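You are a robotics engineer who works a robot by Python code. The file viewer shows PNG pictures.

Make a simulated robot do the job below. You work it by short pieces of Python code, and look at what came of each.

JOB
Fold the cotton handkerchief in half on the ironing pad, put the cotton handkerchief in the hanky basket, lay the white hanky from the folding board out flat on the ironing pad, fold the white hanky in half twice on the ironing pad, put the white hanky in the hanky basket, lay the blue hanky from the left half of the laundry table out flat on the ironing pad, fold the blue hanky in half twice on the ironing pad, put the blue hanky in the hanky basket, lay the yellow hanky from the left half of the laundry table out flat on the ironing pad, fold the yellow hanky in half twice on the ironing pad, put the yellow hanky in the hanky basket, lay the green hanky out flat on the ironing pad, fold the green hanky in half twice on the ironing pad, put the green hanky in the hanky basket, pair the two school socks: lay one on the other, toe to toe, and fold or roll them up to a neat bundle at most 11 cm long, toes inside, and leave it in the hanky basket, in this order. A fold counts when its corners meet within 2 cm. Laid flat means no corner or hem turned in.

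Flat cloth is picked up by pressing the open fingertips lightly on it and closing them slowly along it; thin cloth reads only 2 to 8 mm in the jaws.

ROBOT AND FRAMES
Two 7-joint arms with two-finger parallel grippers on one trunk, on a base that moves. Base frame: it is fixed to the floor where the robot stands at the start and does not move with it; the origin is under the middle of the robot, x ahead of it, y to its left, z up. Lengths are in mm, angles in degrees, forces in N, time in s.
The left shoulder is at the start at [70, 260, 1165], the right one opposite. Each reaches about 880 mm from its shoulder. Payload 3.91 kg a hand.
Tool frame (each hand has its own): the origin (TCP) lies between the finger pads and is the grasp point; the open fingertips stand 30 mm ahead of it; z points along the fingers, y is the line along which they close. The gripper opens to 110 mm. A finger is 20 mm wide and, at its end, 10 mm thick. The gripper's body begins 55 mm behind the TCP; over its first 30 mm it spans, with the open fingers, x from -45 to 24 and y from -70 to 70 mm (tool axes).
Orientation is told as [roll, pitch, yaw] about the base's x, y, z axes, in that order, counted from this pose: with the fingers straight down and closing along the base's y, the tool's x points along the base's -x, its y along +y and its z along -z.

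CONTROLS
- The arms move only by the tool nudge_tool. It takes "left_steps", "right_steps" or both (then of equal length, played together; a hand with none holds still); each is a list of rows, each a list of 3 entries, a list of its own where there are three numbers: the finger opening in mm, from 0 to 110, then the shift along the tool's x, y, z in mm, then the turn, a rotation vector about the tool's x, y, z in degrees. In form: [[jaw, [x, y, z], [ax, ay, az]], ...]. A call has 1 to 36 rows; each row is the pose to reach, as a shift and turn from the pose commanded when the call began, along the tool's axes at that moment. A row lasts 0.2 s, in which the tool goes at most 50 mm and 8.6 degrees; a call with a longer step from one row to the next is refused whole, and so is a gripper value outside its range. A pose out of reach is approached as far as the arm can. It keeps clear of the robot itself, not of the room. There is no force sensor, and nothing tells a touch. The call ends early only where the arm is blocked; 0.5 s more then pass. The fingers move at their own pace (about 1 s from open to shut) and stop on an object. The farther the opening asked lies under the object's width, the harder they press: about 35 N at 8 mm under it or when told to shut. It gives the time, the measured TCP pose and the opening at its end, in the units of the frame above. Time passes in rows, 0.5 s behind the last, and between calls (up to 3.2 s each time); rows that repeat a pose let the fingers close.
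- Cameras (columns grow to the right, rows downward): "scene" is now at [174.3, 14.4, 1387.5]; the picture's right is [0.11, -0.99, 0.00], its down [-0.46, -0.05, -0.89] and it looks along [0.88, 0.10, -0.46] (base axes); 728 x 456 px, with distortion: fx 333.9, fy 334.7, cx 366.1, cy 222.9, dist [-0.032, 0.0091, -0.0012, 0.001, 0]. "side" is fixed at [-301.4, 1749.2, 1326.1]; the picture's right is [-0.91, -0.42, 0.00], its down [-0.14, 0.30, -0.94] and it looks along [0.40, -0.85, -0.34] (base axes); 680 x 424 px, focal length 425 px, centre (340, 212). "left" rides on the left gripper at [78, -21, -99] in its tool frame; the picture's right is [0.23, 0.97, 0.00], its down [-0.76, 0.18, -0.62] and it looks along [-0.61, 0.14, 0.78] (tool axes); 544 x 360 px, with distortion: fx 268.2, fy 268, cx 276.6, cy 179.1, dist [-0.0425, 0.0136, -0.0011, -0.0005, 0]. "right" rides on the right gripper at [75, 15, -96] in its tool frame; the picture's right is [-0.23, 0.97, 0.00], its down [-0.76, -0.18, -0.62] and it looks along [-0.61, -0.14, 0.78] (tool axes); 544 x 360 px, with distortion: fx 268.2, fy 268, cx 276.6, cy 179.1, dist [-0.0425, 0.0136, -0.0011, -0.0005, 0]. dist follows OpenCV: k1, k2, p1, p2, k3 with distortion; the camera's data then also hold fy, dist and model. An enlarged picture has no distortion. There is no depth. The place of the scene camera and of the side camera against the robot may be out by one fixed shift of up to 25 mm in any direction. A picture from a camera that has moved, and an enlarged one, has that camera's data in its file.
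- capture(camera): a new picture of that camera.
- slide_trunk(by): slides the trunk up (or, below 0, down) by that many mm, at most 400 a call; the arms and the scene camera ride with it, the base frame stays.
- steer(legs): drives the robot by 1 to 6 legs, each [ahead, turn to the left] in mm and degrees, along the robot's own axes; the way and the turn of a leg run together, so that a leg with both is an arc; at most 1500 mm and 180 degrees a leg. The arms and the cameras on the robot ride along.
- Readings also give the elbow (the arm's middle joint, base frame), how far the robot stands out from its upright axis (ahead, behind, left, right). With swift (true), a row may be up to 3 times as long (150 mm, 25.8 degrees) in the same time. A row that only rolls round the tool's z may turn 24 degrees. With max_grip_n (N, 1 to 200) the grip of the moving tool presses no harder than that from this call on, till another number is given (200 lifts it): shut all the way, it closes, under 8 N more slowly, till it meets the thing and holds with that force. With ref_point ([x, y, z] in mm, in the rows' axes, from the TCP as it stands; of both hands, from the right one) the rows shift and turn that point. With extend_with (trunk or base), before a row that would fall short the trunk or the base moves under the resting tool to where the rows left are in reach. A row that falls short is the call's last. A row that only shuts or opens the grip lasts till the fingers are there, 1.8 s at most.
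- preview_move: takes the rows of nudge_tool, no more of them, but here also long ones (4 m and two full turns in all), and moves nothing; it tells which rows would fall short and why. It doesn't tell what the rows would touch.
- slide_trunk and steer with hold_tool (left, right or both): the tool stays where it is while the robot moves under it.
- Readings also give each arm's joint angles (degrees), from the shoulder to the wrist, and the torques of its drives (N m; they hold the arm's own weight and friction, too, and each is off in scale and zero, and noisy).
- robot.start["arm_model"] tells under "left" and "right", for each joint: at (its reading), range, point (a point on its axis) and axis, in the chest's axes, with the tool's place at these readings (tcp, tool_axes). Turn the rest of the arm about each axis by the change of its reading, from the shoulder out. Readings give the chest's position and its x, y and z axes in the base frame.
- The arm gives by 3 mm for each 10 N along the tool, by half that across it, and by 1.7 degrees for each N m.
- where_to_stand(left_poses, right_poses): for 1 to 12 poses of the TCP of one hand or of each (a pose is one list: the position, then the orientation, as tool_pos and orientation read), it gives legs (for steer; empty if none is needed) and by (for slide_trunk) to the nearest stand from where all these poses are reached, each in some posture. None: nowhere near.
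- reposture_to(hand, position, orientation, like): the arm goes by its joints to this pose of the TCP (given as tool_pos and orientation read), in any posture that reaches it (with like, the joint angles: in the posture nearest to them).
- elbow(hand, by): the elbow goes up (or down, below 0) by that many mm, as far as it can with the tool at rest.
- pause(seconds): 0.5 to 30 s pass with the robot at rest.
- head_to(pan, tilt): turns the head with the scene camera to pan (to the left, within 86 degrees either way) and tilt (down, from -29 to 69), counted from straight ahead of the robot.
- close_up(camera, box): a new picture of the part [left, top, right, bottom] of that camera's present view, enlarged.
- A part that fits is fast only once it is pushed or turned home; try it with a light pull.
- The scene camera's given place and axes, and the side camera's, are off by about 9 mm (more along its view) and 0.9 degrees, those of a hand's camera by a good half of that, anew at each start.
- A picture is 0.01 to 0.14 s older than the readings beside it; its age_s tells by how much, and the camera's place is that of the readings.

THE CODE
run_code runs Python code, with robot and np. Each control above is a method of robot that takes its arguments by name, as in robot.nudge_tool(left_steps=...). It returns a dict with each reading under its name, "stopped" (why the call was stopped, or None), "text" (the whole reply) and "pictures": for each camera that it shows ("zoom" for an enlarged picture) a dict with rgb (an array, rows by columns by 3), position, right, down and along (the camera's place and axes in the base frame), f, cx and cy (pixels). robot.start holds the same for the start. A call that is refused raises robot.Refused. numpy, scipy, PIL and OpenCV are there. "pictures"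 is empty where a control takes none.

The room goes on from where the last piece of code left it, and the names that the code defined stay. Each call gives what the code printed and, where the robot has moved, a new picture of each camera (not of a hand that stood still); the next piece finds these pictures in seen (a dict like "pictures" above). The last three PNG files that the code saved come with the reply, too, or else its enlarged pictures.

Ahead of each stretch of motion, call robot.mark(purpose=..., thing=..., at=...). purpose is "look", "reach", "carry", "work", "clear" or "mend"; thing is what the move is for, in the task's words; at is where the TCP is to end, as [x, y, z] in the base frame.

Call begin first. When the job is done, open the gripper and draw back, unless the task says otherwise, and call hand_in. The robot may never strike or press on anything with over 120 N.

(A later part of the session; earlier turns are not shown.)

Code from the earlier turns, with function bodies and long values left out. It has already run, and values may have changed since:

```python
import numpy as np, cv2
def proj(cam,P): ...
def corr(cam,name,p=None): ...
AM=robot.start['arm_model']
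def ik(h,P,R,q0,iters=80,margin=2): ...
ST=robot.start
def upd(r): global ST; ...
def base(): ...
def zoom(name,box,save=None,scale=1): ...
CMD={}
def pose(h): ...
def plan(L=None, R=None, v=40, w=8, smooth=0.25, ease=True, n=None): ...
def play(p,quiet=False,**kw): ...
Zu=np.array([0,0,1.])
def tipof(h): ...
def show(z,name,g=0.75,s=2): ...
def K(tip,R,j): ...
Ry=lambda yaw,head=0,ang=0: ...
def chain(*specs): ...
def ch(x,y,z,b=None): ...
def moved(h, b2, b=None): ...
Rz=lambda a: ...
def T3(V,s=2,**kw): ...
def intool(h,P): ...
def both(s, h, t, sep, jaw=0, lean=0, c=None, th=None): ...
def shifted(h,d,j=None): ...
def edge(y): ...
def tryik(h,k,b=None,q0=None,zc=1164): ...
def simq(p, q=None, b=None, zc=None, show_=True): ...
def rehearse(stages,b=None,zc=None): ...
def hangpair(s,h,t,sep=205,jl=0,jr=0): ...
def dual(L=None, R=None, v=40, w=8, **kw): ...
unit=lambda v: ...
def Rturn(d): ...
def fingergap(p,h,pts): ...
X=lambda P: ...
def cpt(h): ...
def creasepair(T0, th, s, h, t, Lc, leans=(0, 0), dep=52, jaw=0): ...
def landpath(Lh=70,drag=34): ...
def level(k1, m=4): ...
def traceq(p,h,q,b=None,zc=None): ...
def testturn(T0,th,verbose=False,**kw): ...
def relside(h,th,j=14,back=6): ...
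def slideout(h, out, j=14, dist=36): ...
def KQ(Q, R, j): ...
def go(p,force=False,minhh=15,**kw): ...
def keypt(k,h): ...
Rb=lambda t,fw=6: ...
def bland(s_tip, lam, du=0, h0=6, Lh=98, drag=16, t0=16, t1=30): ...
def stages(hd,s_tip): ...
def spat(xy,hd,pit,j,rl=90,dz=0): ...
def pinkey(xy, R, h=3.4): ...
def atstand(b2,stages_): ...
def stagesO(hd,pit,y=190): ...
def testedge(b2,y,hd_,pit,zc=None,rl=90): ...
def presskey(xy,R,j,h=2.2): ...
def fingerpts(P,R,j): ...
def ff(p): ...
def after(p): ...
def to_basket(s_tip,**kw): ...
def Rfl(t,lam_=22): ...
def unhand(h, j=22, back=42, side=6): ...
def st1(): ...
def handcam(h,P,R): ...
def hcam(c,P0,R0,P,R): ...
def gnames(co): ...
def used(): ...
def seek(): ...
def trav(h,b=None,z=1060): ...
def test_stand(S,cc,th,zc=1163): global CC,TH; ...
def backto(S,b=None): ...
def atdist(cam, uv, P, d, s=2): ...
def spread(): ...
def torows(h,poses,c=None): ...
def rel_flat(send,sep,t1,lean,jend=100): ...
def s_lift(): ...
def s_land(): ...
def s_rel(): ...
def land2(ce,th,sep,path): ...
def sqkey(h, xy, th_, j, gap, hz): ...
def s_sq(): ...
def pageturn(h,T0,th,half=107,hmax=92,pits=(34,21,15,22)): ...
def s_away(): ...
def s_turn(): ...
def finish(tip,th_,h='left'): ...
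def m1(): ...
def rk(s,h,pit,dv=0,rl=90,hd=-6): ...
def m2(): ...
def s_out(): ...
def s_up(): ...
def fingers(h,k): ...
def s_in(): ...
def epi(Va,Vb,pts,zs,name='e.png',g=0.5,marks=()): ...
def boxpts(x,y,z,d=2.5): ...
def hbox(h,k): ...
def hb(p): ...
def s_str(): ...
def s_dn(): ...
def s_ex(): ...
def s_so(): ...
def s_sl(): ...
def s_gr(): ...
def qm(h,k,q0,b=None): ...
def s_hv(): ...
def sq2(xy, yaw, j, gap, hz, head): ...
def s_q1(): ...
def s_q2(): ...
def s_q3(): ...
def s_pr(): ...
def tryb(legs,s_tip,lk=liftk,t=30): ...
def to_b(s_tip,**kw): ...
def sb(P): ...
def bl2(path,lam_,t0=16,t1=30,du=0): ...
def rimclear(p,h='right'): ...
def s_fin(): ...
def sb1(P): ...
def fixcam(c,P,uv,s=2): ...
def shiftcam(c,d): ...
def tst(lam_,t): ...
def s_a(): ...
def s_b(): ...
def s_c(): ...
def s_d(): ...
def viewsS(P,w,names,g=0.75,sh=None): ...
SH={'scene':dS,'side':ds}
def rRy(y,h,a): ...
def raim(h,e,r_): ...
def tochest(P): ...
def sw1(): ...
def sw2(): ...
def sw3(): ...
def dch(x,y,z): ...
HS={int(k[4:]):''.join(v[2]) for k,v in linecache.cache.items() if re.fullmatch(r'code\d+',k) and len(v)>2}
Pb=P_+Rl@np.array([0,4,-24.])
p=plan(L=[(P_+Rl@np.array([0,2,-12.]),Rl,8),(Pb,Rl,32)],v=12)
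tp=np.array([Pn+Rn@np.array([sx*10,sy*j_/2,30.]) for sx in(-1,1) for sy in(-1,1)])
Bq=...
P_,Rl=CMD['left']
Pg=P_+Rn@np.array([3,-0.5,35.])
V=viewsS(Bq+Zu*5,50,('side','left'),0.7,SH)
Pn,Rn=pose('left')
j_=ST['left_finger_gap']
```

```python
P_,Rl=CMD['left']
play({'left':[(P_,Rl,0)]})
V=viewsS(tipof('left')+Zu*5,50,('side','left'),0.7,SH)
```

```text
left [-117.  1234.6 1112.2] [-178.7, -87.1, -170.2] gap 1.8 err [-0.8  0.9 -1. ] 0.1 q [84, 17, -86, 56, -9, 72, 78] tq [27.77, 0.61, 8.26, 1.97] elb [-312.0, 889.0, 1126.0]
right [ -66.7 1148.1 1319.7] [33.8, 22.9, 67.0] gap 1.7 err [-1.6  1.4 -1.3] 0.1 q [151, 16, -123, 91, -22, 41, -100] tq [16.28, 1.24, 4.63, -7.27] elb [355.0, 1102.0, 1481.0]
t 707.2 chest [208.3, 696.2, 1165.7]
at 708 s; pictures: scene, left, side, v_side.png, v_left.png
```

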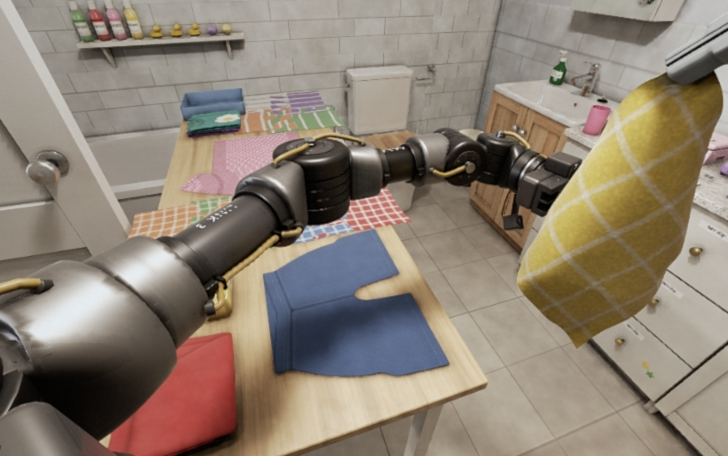

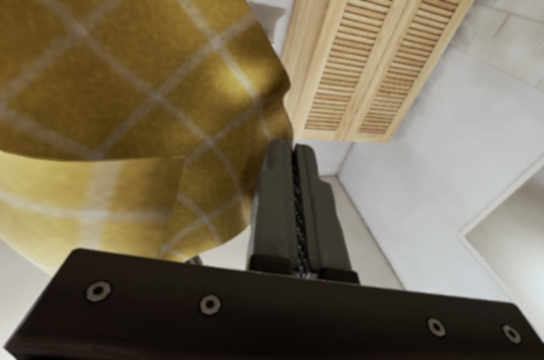

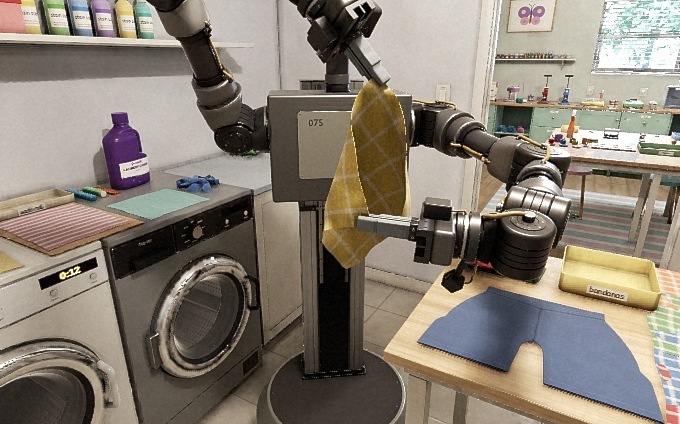

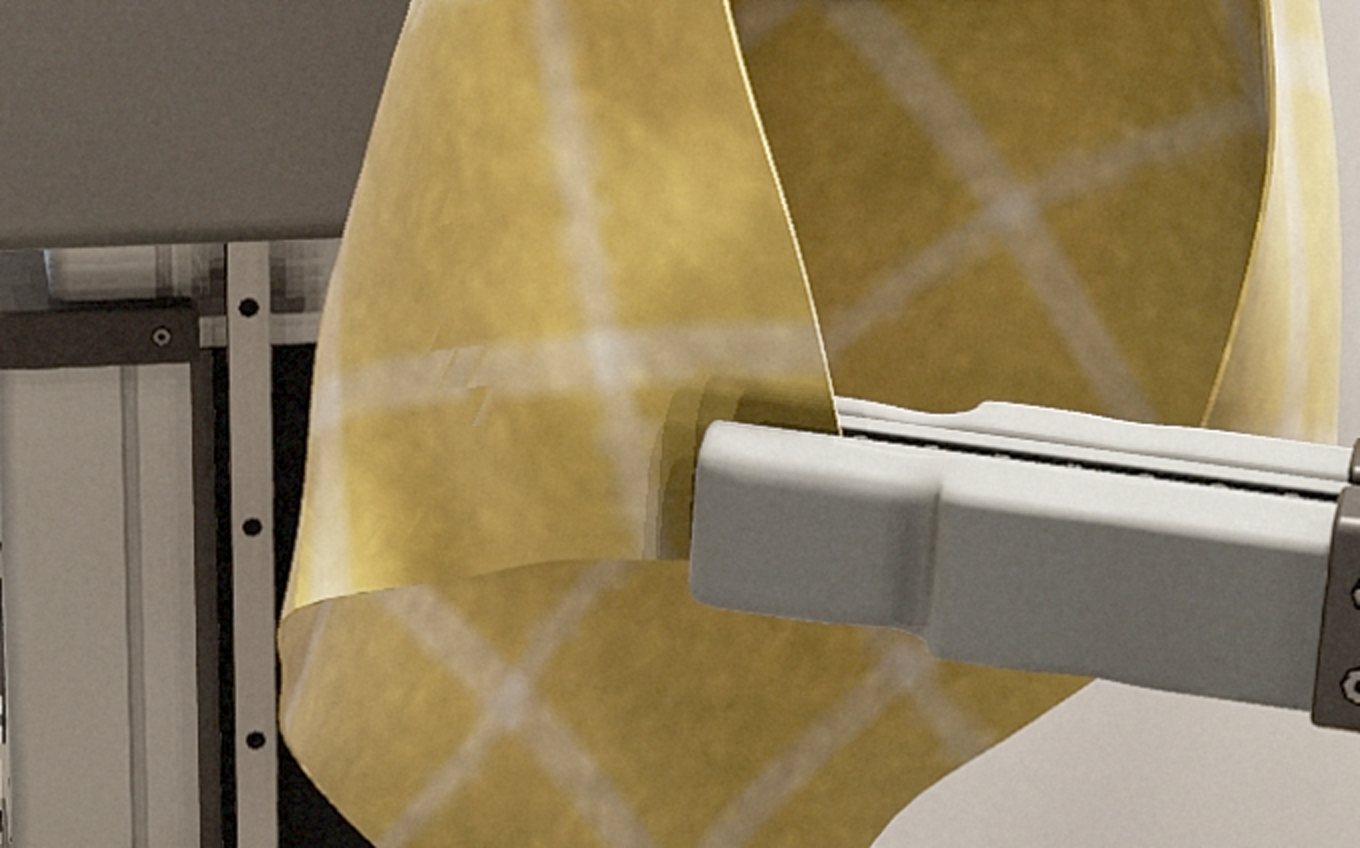

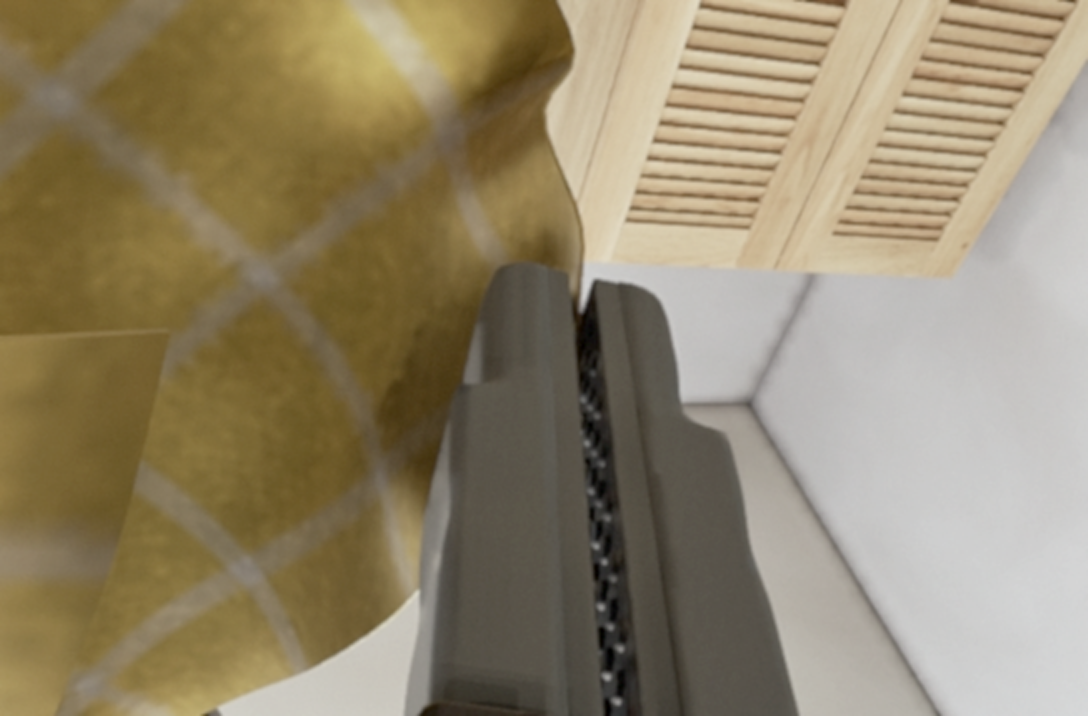

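```python
k0=[k for k in sorted(HS) if 'def spread' in HS[k]]
legs=backto(np.array([205,85,7.]));print(legs,base())
print([k for k in sorted(HS) if 'backto(' in HS[k]])
for k in [k for k in sorted(HS) if 'steer(' in HS[k] and 'backto(' in HS[k]][:2]: print('---',k);print(HS[k])
```

```text
[[-644.9461725104011, -64.71206383172836], [0, -50.33461887742705]] [208.3        696.2        122.04668271]
[312]
--- 312
at 708 s; pictures: none, as the robot has not moved
```

```python
V=viewsS(tipof('right')-Zu*10,45,('side','right','scene'),0.7,SH)
Pn,Rn=pose('right')
for nm,d in(('tip+x',[10,0,30]),('tip-x',[-10,0,30]),('back-x',[-10,0,10])): print(nm,{k:(proj(V[k],np.array([Pn+Rn@np.array(d,float)]))*2).round(0).tolist() for k in V})
print(intool('right',tipof('left')))
S_=np.array([205,85,7.])
print([ (moved(h,S_)[0]+30*moved(h,S_)[1][:,2]).round(0) for h in('left','right')])
```

```text
tip+x {'side': [[763.0, 307.0]], 'right': [[573.0, 282.0]], 'scene': [[696.0, 267.0]]}
tip-x {'side': [[637.0, 393.0]], 'right': [[607.0, 424.0]], 'scene': [[887.0, 386.0]]}
back-x {'side': [[517.0, 233.0]], 'right': [[615.0, 522.0]], 'scene': [[1237.0, 192.0]]}
[-150.   -43.5  162.4]
[array([ 822.,  122., 1115.]), array([ 735.,  160., 1298.])]
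at 708 s; pictures: v_side.png, v_right.png, v_scene.png
```

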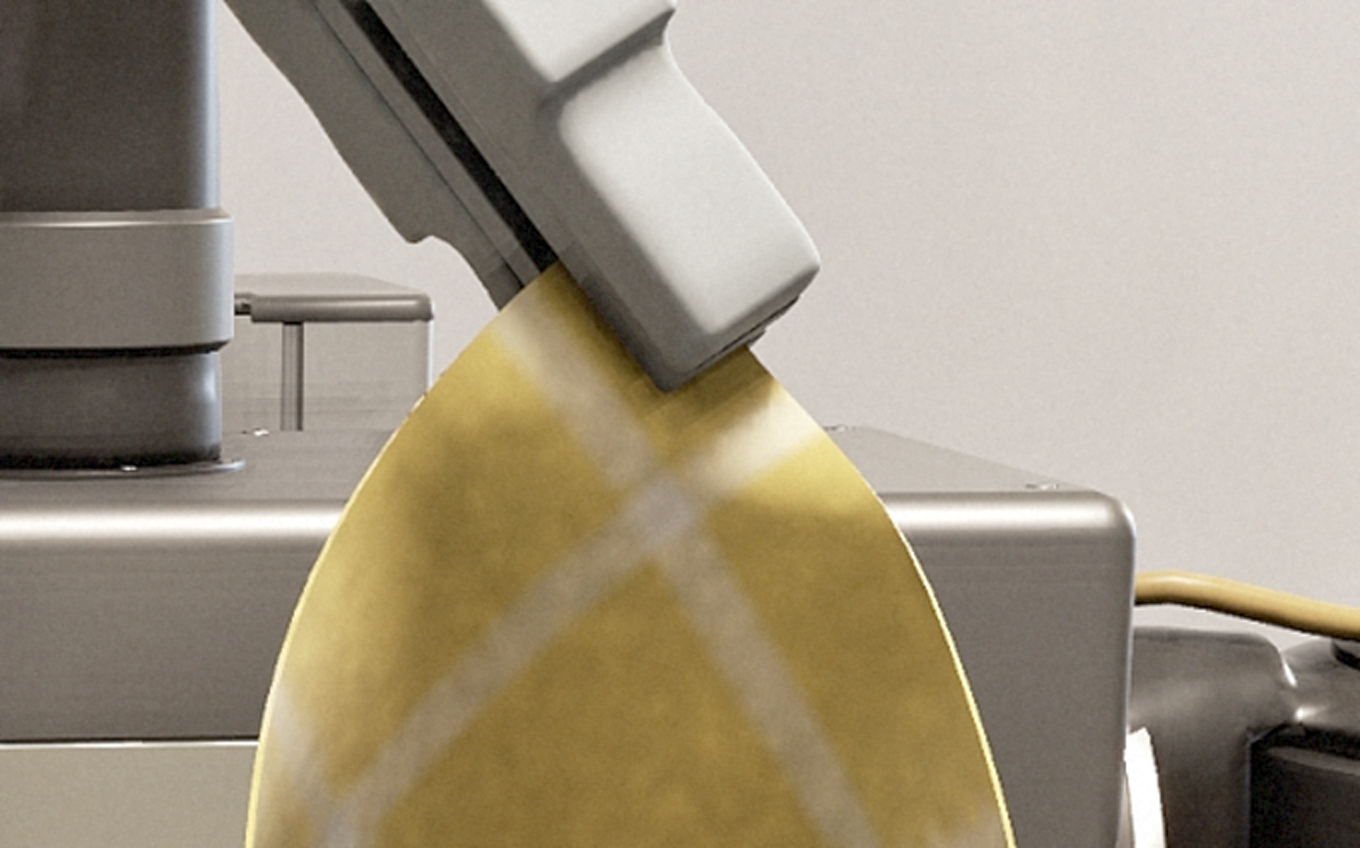

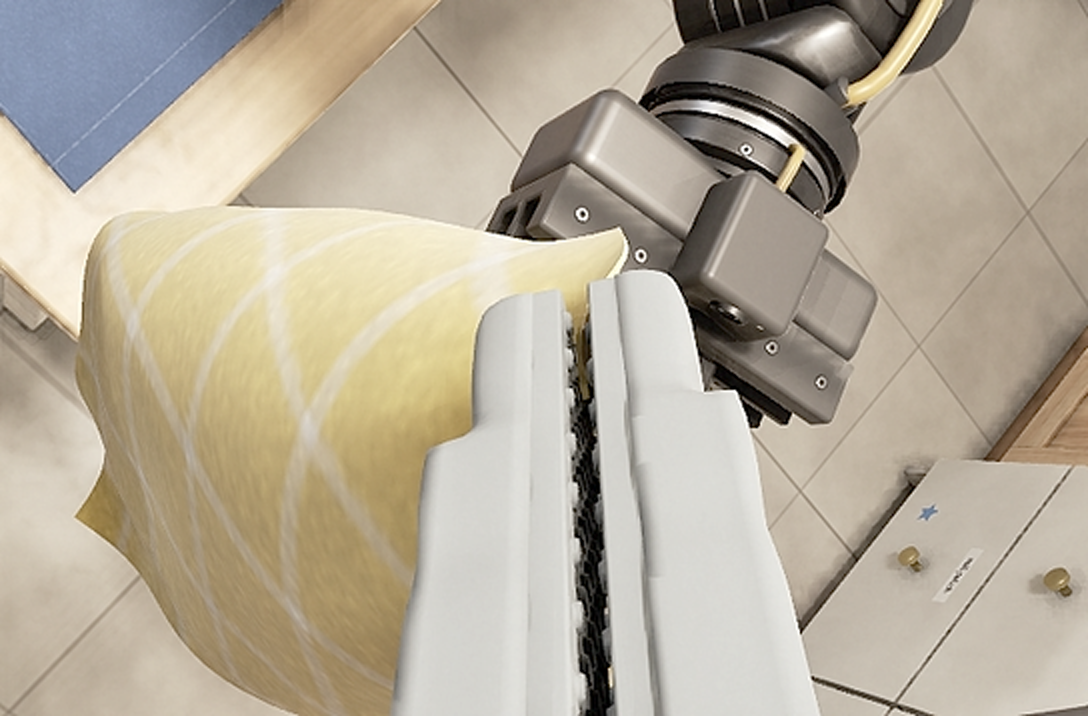

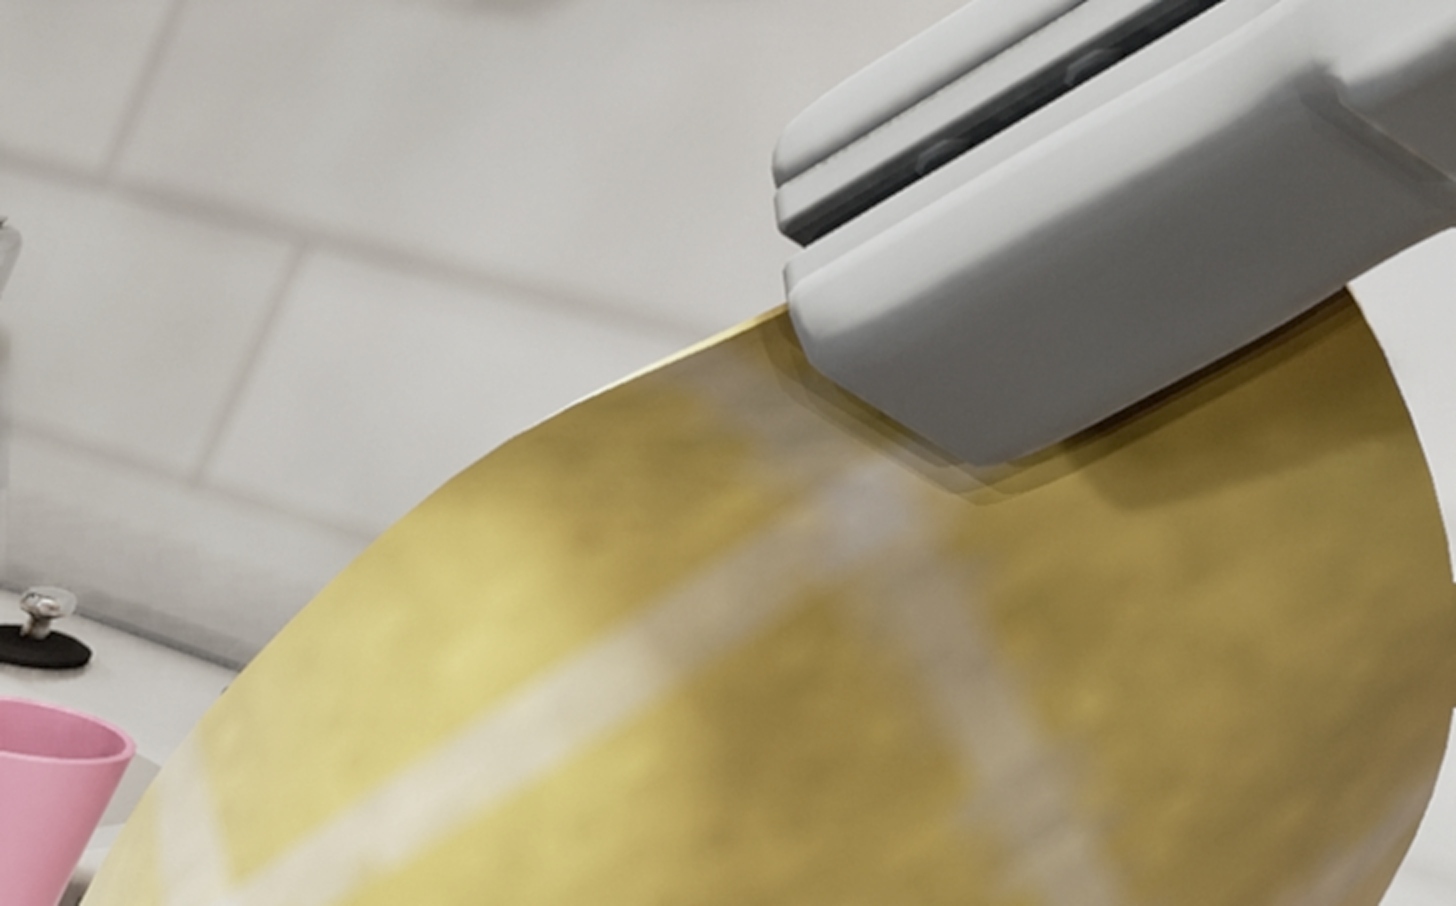

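```python
kb=both(160,268,32,226)
S_=np.array([205,85,7.])
def spreadY(): return plan(L=[K((850,200,1110),Ry(-98,-100,64),0),K((900,240,1110),Ry(-94,-55,40),0),kb[0]],
        R=[K((800,100,1240),Ry(350,55,35),0),K((880,50,1170),Ry(400,25,30),0),kb[1]],v=34,w=8.2)
rg0=[list(x) for x in AM['right']['range']]
AM['right']['range'][6]=[-400,400]
try:
    sv=dict(CMD)
    for h in sv: CMD[h]=moved(h,S_)
    p=spreadY();q=simq(p,b=S_);print({h:v.round(0) for h,v in q.items()})
finally:
    CMD.update(sv);AM['right']['range'][6]=rg0[6]
print(AM['right']['range'])
```

```text
   left margin [45, 15, 1, 46, 47, 42, 94] err 0.4
   right margin [17, 22, 0, 51, 41, 73, 122] err 0.2
{'left': array([ 123.,   -8., -146.,   48.,  -37.,   36.,   67.]), 'right': array([ 130.,   -1., -147.,   67.,  -43.,   26., -278.])}
[[-66.0, 170.0], [-23.0, 147.0], [-147.0, 147.0], [2.0, 144.0], [-84.0, 84.0], [-115.0, 115.0], [-172.0, 172.0]]
at 708 s; pictures: none, as the robot has not moved
```

```python
def swivel(h,k,b,zc=1165.7,n=60,seed=0,q7r=None):
    # all postures for the key k
    A=Rz(b[2]);c=np.array([b[0],b[1],zc]);rs=np.random.RandomState(seed);rg=np.array(AM[h]['range']);out=[]
    for i in range(n):
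        q0=rg[:,0]+rs.rand(7)*(rg[:,1]-rg[:,0]);q0[6]=np.clip(q0[6],-170,170) if q7r is None else rs.uniform(*q7r)
        q,e=ik(h,A.T@(np.array(k[0])-c),A.T@k[1],q0,iters=60)
        if e<1.5: out.append(q)
    return np.array(out)
AM['right']['range'][6]=[-400,-60]
try:
    for b in[(205,85,7),(300,60,25),(340,40,45),(340,20,60)]:
        for TH_ in(-2,-25,-47):
            s=''
            for (s_,h_,t_) in((160,268,32),(-104,13,36)):
                k=both(s_,h_,t_,228,c=np.array([830,150,0.]),th=TH_)[1]
                Q=swivel('right',k,b,n=24,q7r=(-300,-150))
                s+=' | '+(f'{Q[:,6].min():.0f}..{Q[:,6].max():.0f} best {Q[Q[:,6].argmax()].round(0).astype(int).tolist()}' if len(Q) else 'none')
            print(b,TH_,s)
finally: AM['right']['range'][6]=[-172.,172.]
```

```text
(205, 85, 7) -2  | -363..-68 best [73, -6, -14, 66, 1, -109, -68] | -225..-224 best [111, -6, -134, 123, -66, -31, -224]
(205, 85, 7) -25  | -269..-269 best [125, 4, -124, 68, -76, 12, -269] | -200..-200 best [110, -21, -128, 111, -76, -9, -200]
(205, 85, 7) -47  | -242..-242 best [131, 1, -129, 80, -82, 20, -242] | none
(300, 60, 25) -2  | -267..-267 best [133, 31, -119, 103, -79, 2, -267] | none
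(300, 60, 25) -25  | -236..-236 best [141, 26, -128, 115, -82, 11, -236] | none
(300, 60, 25) -47  | -208..-208 best [146, 19, -131, 123, -82, 24, -208] | none
(340, 40, 45) -2  | -248..-246 best [157, -13, 139, 131, 15, 7, -246] | none
(340, 40, 45) -25  | -226..-217 best [-14, 144, 30, 141, -78, 17, -217] | none
(340, 40, 45) -47  | none | -136..-135 best [115, -21, -132, 127, -60, 19, -135]
(340, 20, 60) -2  | -259..-246 best [7, 129, 9, 140, -82, 8, -246] | none
(340, 20, 60) -25  | none | none
(340, 20, 60) -47  | none | -123..-122 best [99, 0, -119, 137, -82, 17, -122]
at 708 s; pictures: none, as the robot has not moved
```

```python
def swA(): return dual(L=[K(ch(608,50,1150),rRy(-100,-92,72),0),K(ch(565,85,1255),rRy(-70,-70,46),0)],
                       R=[K(ch(545,-40,1262),rRy(303,65,44),0),K(ch(565,-62,1185),rRy(308,68,54),0)],v=26,w=7)
def swB(): return {'right':[shifted('right',(0,0,0),30)]}
def swC(): return dual(L=[K(ch(550,80,1282),rRy(-30,-66,41),0),K(ch(540,72,1290),rRy(13,-65,40),0)],
                       R=[K(ch(540,-125,1195),rRy(285,66,54),30),K(ch(535,-150,1170),rRy(205,62,55),30),K(ch(545,-135,1130),rRy(125,60,66),30),K(ch(570,-85,1102),raim(60,-4,180),30)],v=30,w=8.3)
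rehearse([('A',swA),('B',swB),('C',swC)])
p=chain(swA,swB,swC);print(len(p['left']),hb(p),[round(np.linalg.norm(a[0]+30*a[1][:,2]-b[0]-30*b[1][:,2])) for a,b in zip(p['left'],p['right'])][:16])
```

```text
A 11 rows, hh 111
left {'wall': 999, 'back': 999, 'shelf': 999, 'top': 889, 'err': 0} end q [130.  35. -97.  94. -50.  34. 105.] elbow [-346.  730. 1374.]
right {'wall': 999, 'back': 835, 'shelf': 619, 'top': 479, 'err': 0} end q [ 139.   34. -130.  109.   -9.   20. -122.] elbow [ 431. 1190. 1400.]
   left margin [40, 43, 50, 49, 34, 48, 67] err 0.3
   right margin [19, 40, 17, 35, 62, 75, 50] err 0.5
B 1 rows, hh 148
right {'wall': 999, 'back': 835, 'shelf': 619, 'top': 479, 'err': 0} end q [ 139.   34. -130.  109.   -9.   20. -122.] elbow [ 431. 1190. 1400.]
   right margin [31, 57, 17, 35, 75, 95, 50] err 0.1
C 32 rows, hh 159
left {'wall': 999, 'back': 999, 'shelf': 999, 'top': 924, 'err': 18} end q [125.  25. -74.  81. -84.  31. 172.] elbow [-315.  789. 1376.]
right {'wall': 999, 'back': 732, 'shelf': 519, 'top': 366, 'err': 0} end q [ 101.   52. -117.  122.   15.   -8.   87.] elbow [ 494. 1257. 1199.]
   left margin [37, 48, 50, 50, 0, 80, 0] err 17.9
   right margin [27, 59, 16, 21, 64, 93, 54] err 0.5
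nearest at end [-132. 1109. 1288.] [ -22. 1199. 1112.]
44 [153, 147, 143, 140, 132, 116, 107, 108, 120, 136, 144, 137, 148, 171, 190, 202, 209, 213, 213, 214, 216, 217, 219, 221, 223, 225, 227, 228, 228, 228, 229, 230, 231, 233, 234, 235, 236, 236, 238, 237, 234, 230, 228, 227] [194, 174, 160, 154, 144, 131, 124, 127, 139, 155, 163, 163, 174, 194, 212, 221]
at 708 s; pictures: none, as the robot has not moved
```

```python
for hp,ps,hd_,an in[((590,60,1280),-18,-60,42),((590,60,1280),-18,-45,48),((590,70,1260),-20,-65,50),((600,70,1250),-22,-50,45)]:
    def swC(): return dual(L=[K(ch(hp[0]-8,hp[1]+8,hp[2]-4),rRy((ps-70)/2,(hd_-70)/2,an),0),K(ch(*hp),rRy(ps,hd_,an),0)],
                       R=[K(ch(540,-125,1195),rRy(285,66,54),30),K(ch(540,-150,1165),rRy(200,58,55),30),K(ch(555,-120,1120),rRy(110,45,66),30),K(ch(580,-62,1092),raim(32,-4,180),30)],v=30,w=8.3)
    print('==',hp,ps,hd_,an);rehearse([('A',lambda:chain(swA,swB,swC))])
```

```text
== (590, 60, 1280) -18 -60 42
A 45 rows, hh 111
right {'wall': 999, 'back': 739, 'shelf': 524, 'top': 394, 'err': 0} end q [  91.   39. -111.  133.   31.  -58.   70.] elbow [ 410. 1273. 1158.]
left {'wall': 999, 'back': 999, 'shelf': 999, 'top': 889, 'err': 0} end q [131.  26. -92.  84. -62.  30. 151.] elbow [-308.  773. 1396.]
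   right margin [19, 40, 16, 11, 53, 57, 50] err 0.5
   left margin [38, 43, 50, 49, 22, 48, 21] err 0.3
== (590, 60, 1280) -18 -45 48
A 45 rows, hh 111
right {'wall': 999, 'back': 739, 'shelf': 524, 'top': 394, 'err': 0} end q [  91.   39. -111.  133.   31.  -58.   70.] elbow [ 410. 1273. 1158.]
left {'wall': 999, 'back': 999, 'shelf': 999, 'top': 889, 'err': 0} end q [132.  29. -92.  97. -59.  14. 156.] elbow [-317.  754. 1398.]
   right margin [19, 40, 16, 11, 53, 57, 50] err 0.5
   left margin [38, 43, 50, 47, 25, 48, 16] err 0.3
== (590, 70, 1260) -20 -65 50
A 45 rows, hh 111
right {'wall': 999, 'back': 739, 'shelf': 524, 'top': 394, 'err': 0} end q [  91.   39. -111.  133.   31.  -58.   70.] elbow [ 410. 1273. 1158.]
left {'wall': 999, 'back': 999, 'shelf': 999, 'top': 889, 'err': 0} end q [124.  34. -89.  92. -54.  26. 152.] elbow [-351.  752. 1353.]
   right margin [19, 40, 16, 11, 53, 57, 50] err 0.5
   left margin [40, 43, 50, 49, 30, 48, 20] err 0.3
== (600, 70, 1250) -22 -50 45
A 45 rows, hh 111
right {'wall': 999, 'back': 739, 'shelf': 524, 'top': 394, 'err': 0} end q [  91.   39. -111.  133.   31.  -58.   70.] elbow [ 410. 1273. 1158.]
left {'wall': 999, 'back': 999, 'shelf': 999, 'top': 889, 'err': 0} end q [129.  30. -94.  95. -58.  18. 149.] elbow [-327.  760. 1382.]
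   right margin [19, 40, 16, 11, 53, 57, 50] err 0.5
   left margin [40, 43, 50, 49, 26, 48, 23] err 0.3
at 708 s; pictures: none, as the robot has not moved
```

```python
def swC(): return dual(L=[K(ch(592,76,1262),rRy(-35,-66,46),0),K(ch(610,70,1262),rRy(-16,-65,47),0),K(ch(610,70,1262),rRy(-16,-65,47),0)],
                       R=[K(ch(535,-125,1195),rRy(285,66,54),30),K(ch(535,-155,1160),rRy(200,58,55),30),K(ch(550,-130,1110),rRy(110,45,66),30),K(ch(575,-88,1074),raim(33,-4,180),30)],v=30,w=8.3)
p=chain(swA,swB,swC);simq(p);print(len(p['left']),min(hb(p)))
robot.mark(purpose='mend',thing='yellow hanky: take the twist out, hang it by the left corner',at=[float(x) for x in p['left'][-1][0].round(0)])
go(chain(swA,swB));go(swC())
V=viewsS(tipof('left')-Zu*165,190,('scene','side'),0.75,SH)
```

```text
right margin [19, 40, 16, 10, 49, 63, 50] err 0.5
   left margin [40, 43, 50, 49, 27, 48, 21] err 0.3
nearest at end [-162. 1169. 1263.] [ -33. 1208. 1084.]
45 107
right {'wall': 999, 'back': 835, 'shelf': 619, 'top': 479, 'err': 0} end q [ 139.   34. -130.  109.   -9.   20. -122.] elbow [ 431. 1190. 1400.]
left {'wall': 999, 'back': 999, 'shelf': 999, 'top': 889, 'err': 0} end q [130.  35. -97.  94. -50.  34. 105.] elbow [-346.  730. 1374.]
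12 rows; every row is in reach
left [-178.2 1114.2 1275. ] [-0.1, -46.1, 52.2] gap 1.8 err [-1.4  1.2 -0.8] 0.1 q [132, 35, -101, 94, -46, 35, 106] tq [19.84, -2.94, 7.31, -3.18] elb [-343.0, 726.0, 1380.0]
right [ -16.4 1213.3 1201.6] [50.1, 23.9, 81.2] gap 29.8 err [-1.4  1.1 -1. ] 0.2 q [136, 35, -124, 108, -15, 20, -124] tq [18.15, -4.4, 6.87, -5.28] elb [433.0, 1201.0, 1384.0]
t 711.2 chest [208.4, 696.0, 1165.2]
left {'wall': 999, 'back': 999, 'shelf': 999, 'top': 929, 'err': 0} end q [127.  30. -94.  85. -54.  31. 152.] elbow [-332.  767. 1369.]
right {'wall': 999, 'back': 730, 'shelf': 516, 'top': 350, 'err': 0} end q [  86.   45. -110.  134.   32.  -52.   66.] elbow [ 447. 1268. 1133.]
33 rows; every row is in reach
left [-187.7 1158.7 1281.9] [-38.9, -28.7, 116.5] gap 1.8 err [-1.2  1.2 -0.6] 0.2 q [127, 30, -94, 85, -54, 31, 152] tq [22.87, -1.83, 8.57, -3.29] elb [-332.0, 767.0, 1370.0]
right [   4.5 1218.6 1075.1] [4.2, -85.6, 150.7] gap 29.8 err [-0.5  1.2 -1. ] 0.5 q [85, 45, -108, 134, 30, -53, 67] tq [17.27, 0.75, 7.66, 1.17] elb [448.0, 1267.0, 1129.0]
t 718.8 chest [208.4, 696.2, 1165.6]
at 719 s; pictures: scene, right, left, side, v_scene.png, v_side.png
```

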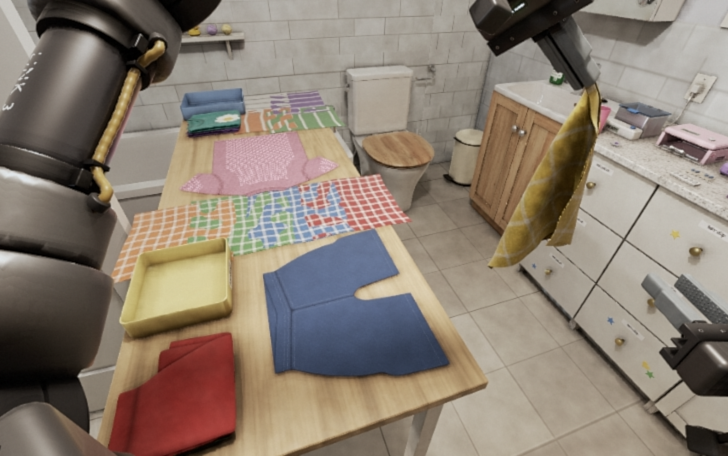

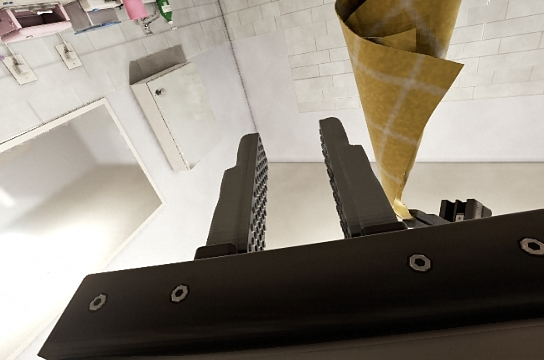

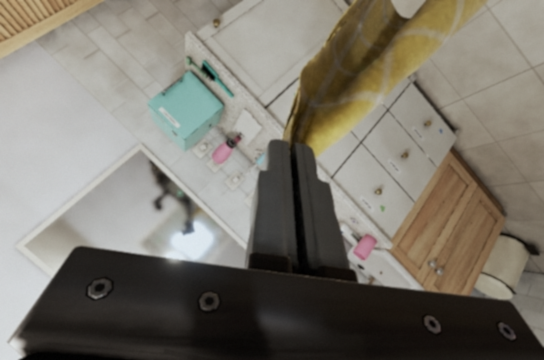

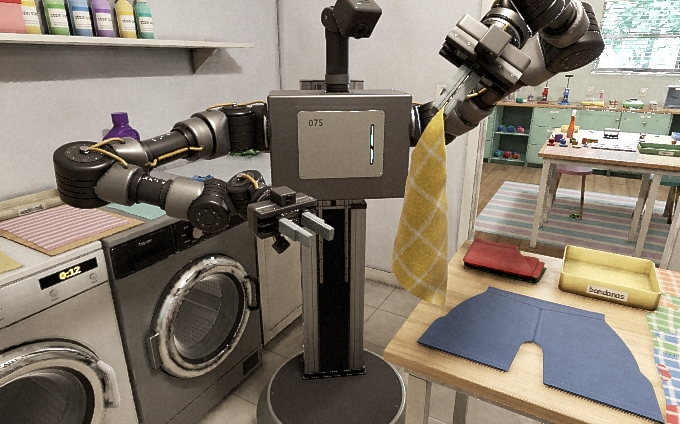

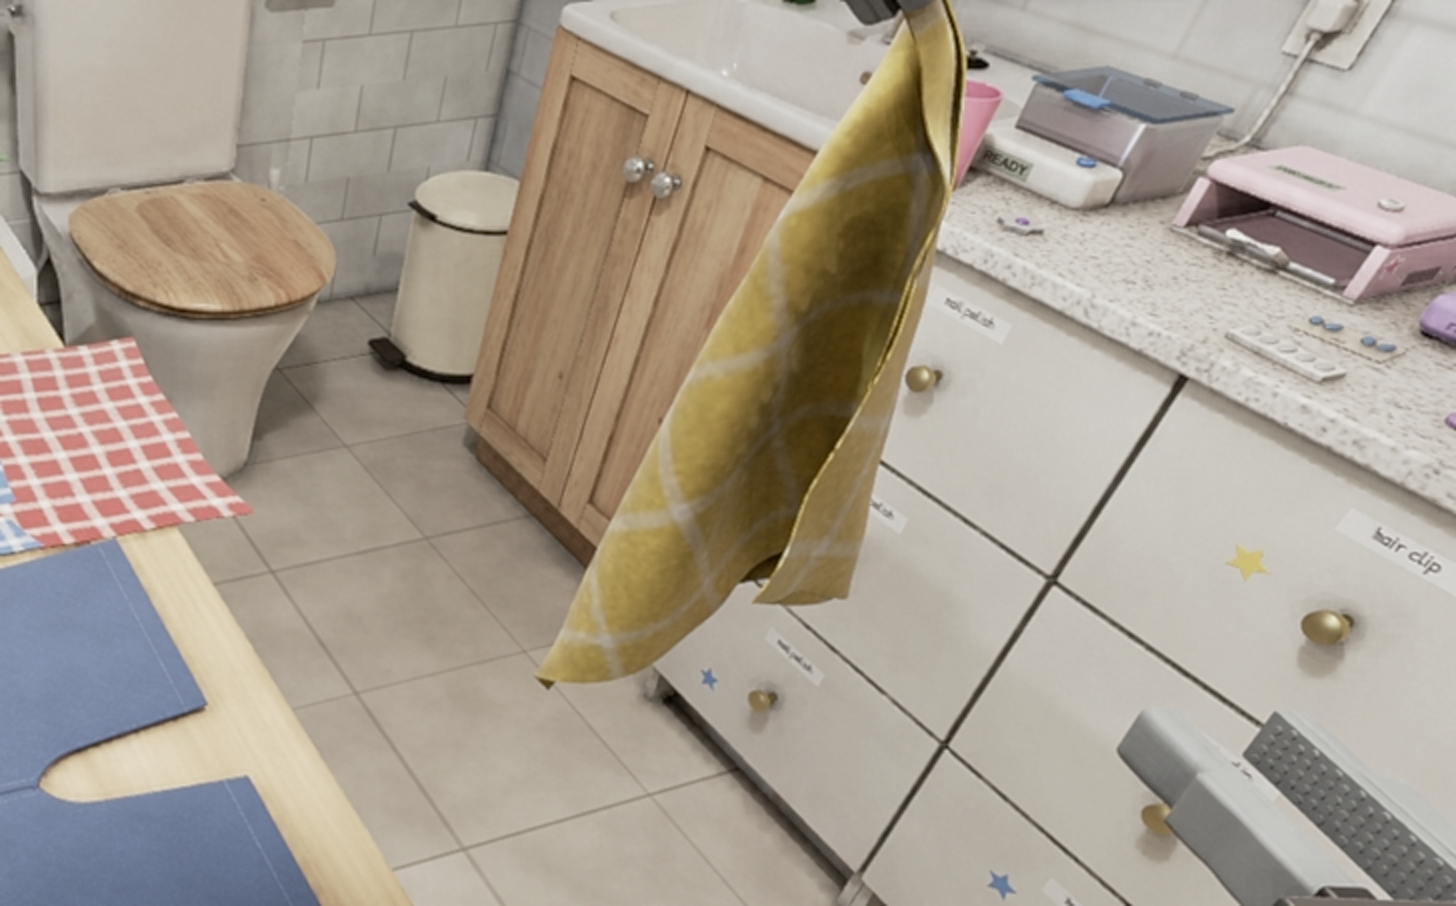

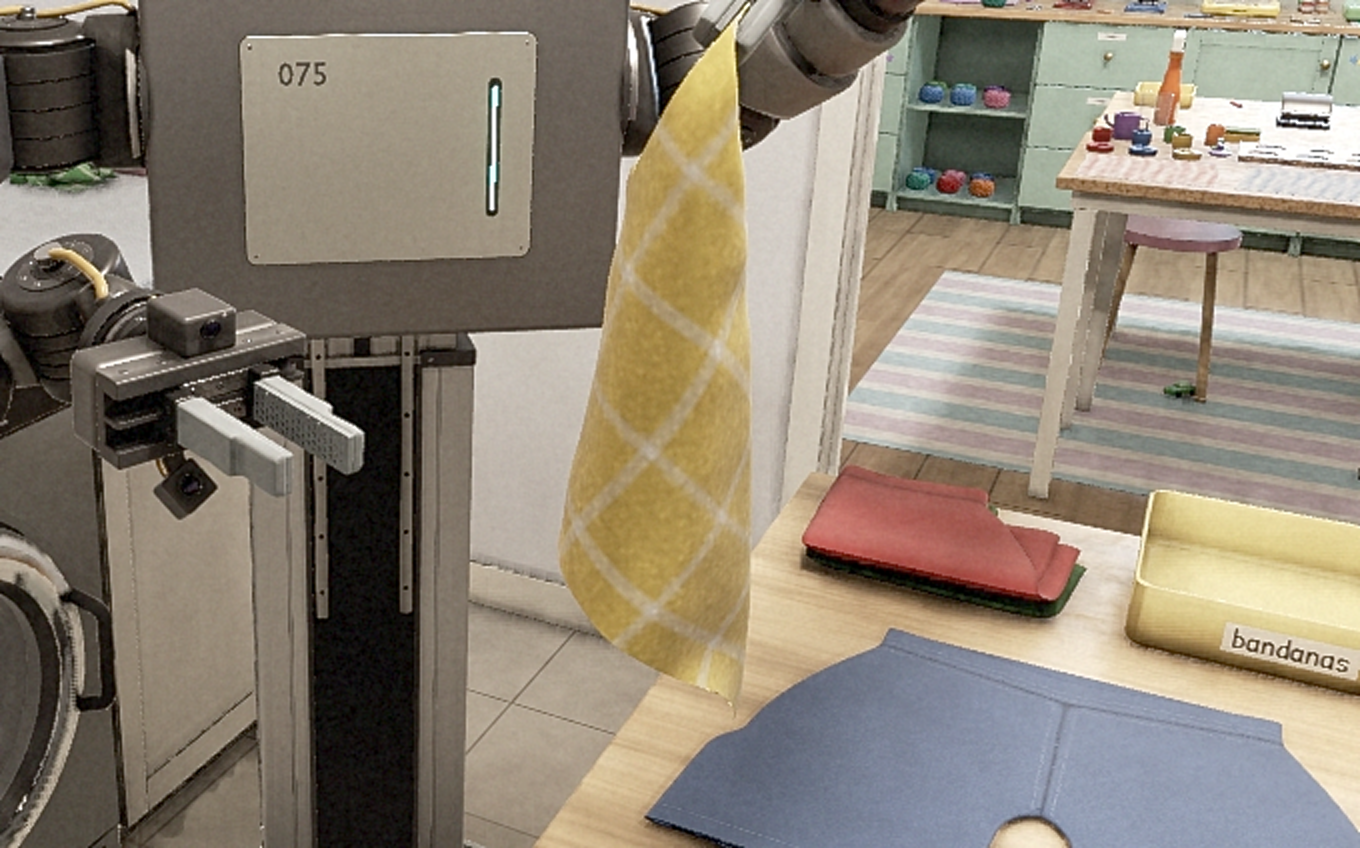

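```python
V=viewsS(ch(600,50,1040),75,('scene','right'),0.7,SH)
z=corr(zoom('left',[230,0,530,198]),'left');show(z,'v_left.png',0.7,2);V['left']=z
```

```text
at 719 s; pictures: v_scene.png, v_right.png, v_left.png
```

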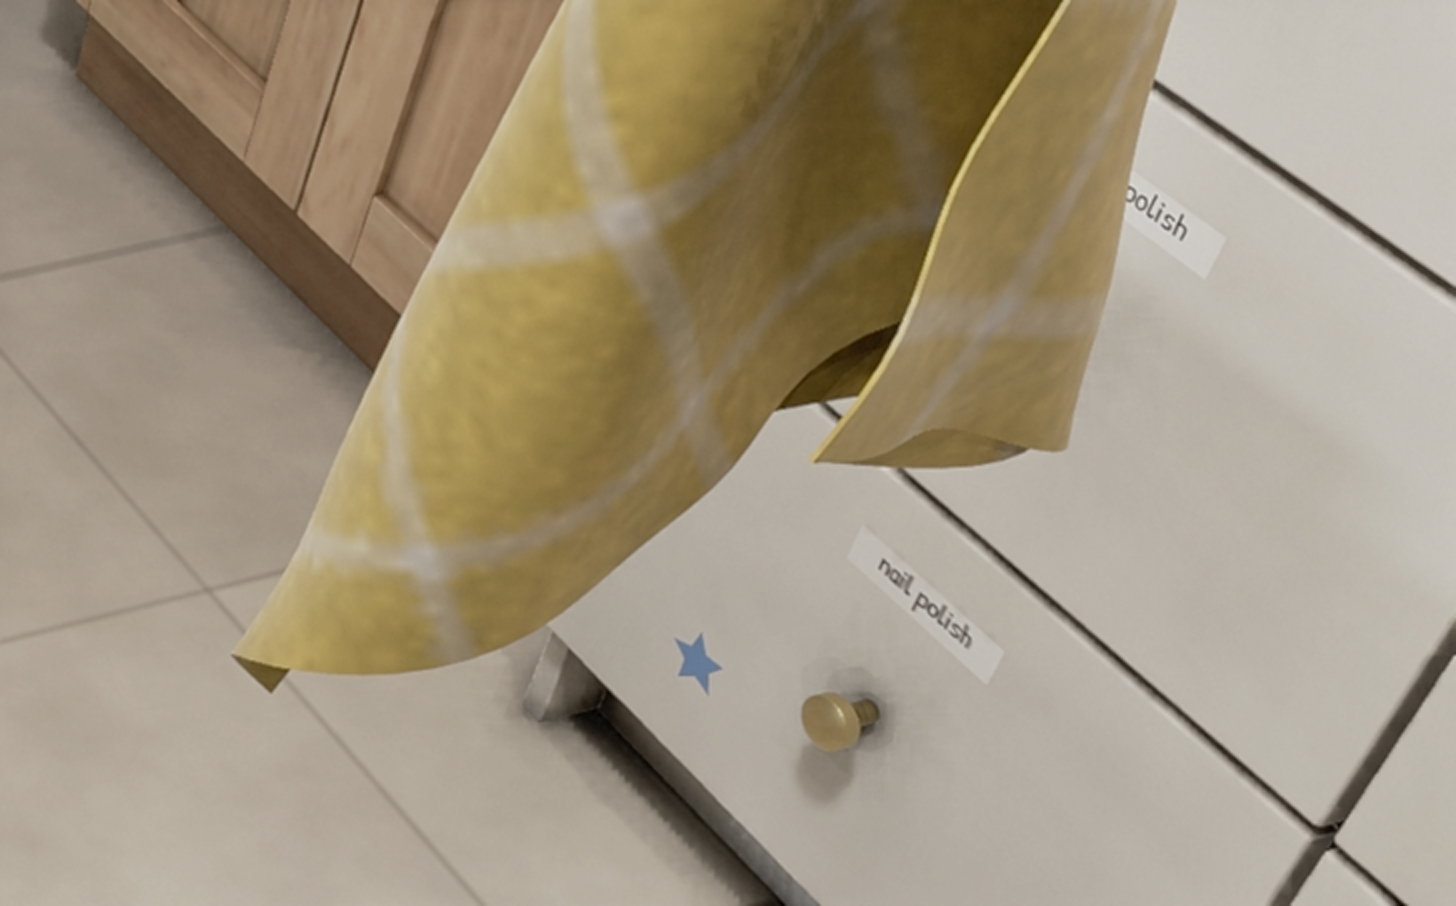

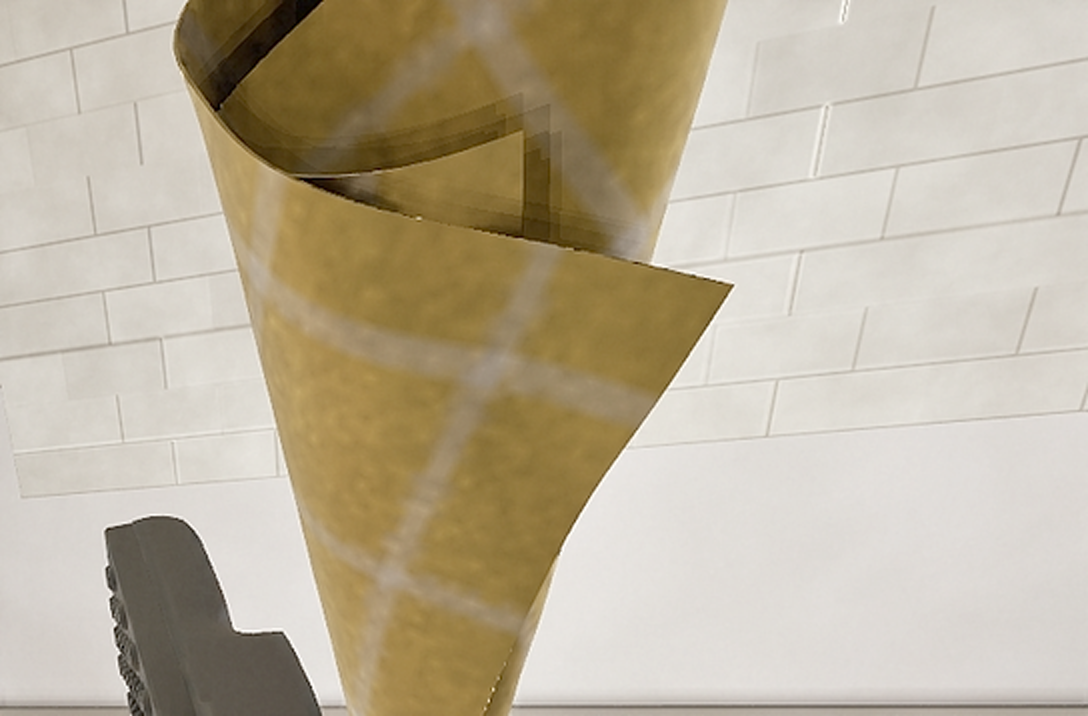

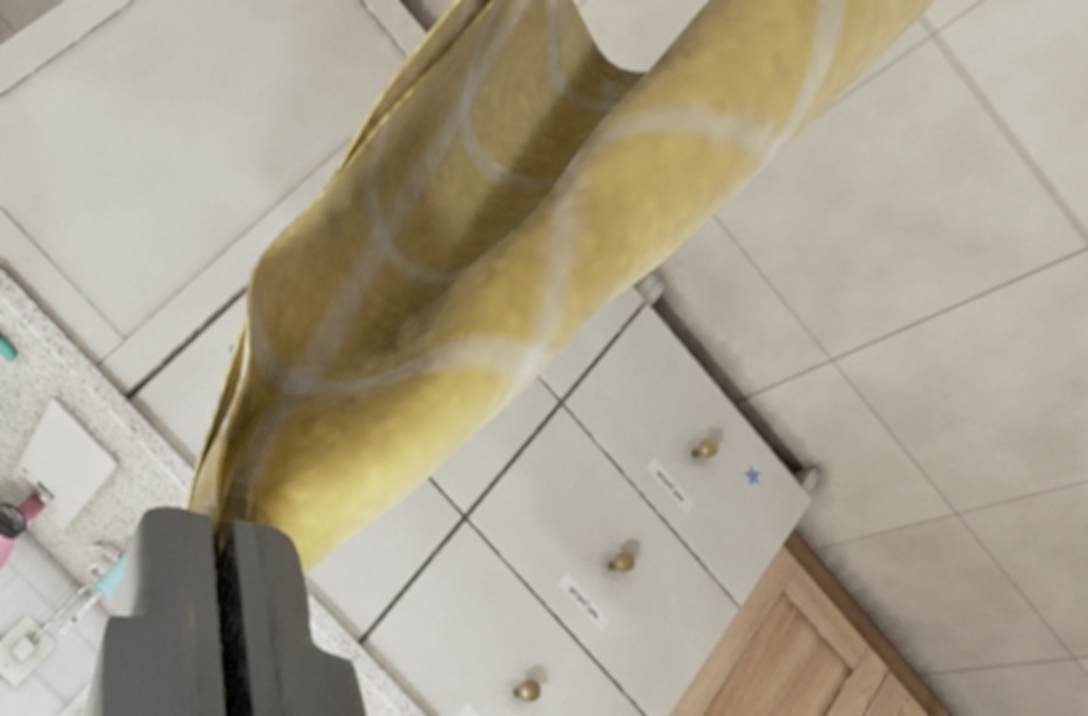

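```python
Vt=viewsS(tipof('left')-Zu*30,50,('scene','side','right'),0.7,SH)
```

```text
at 719 s; pictures: v_scene.png, v_side.png, v_right.png
```

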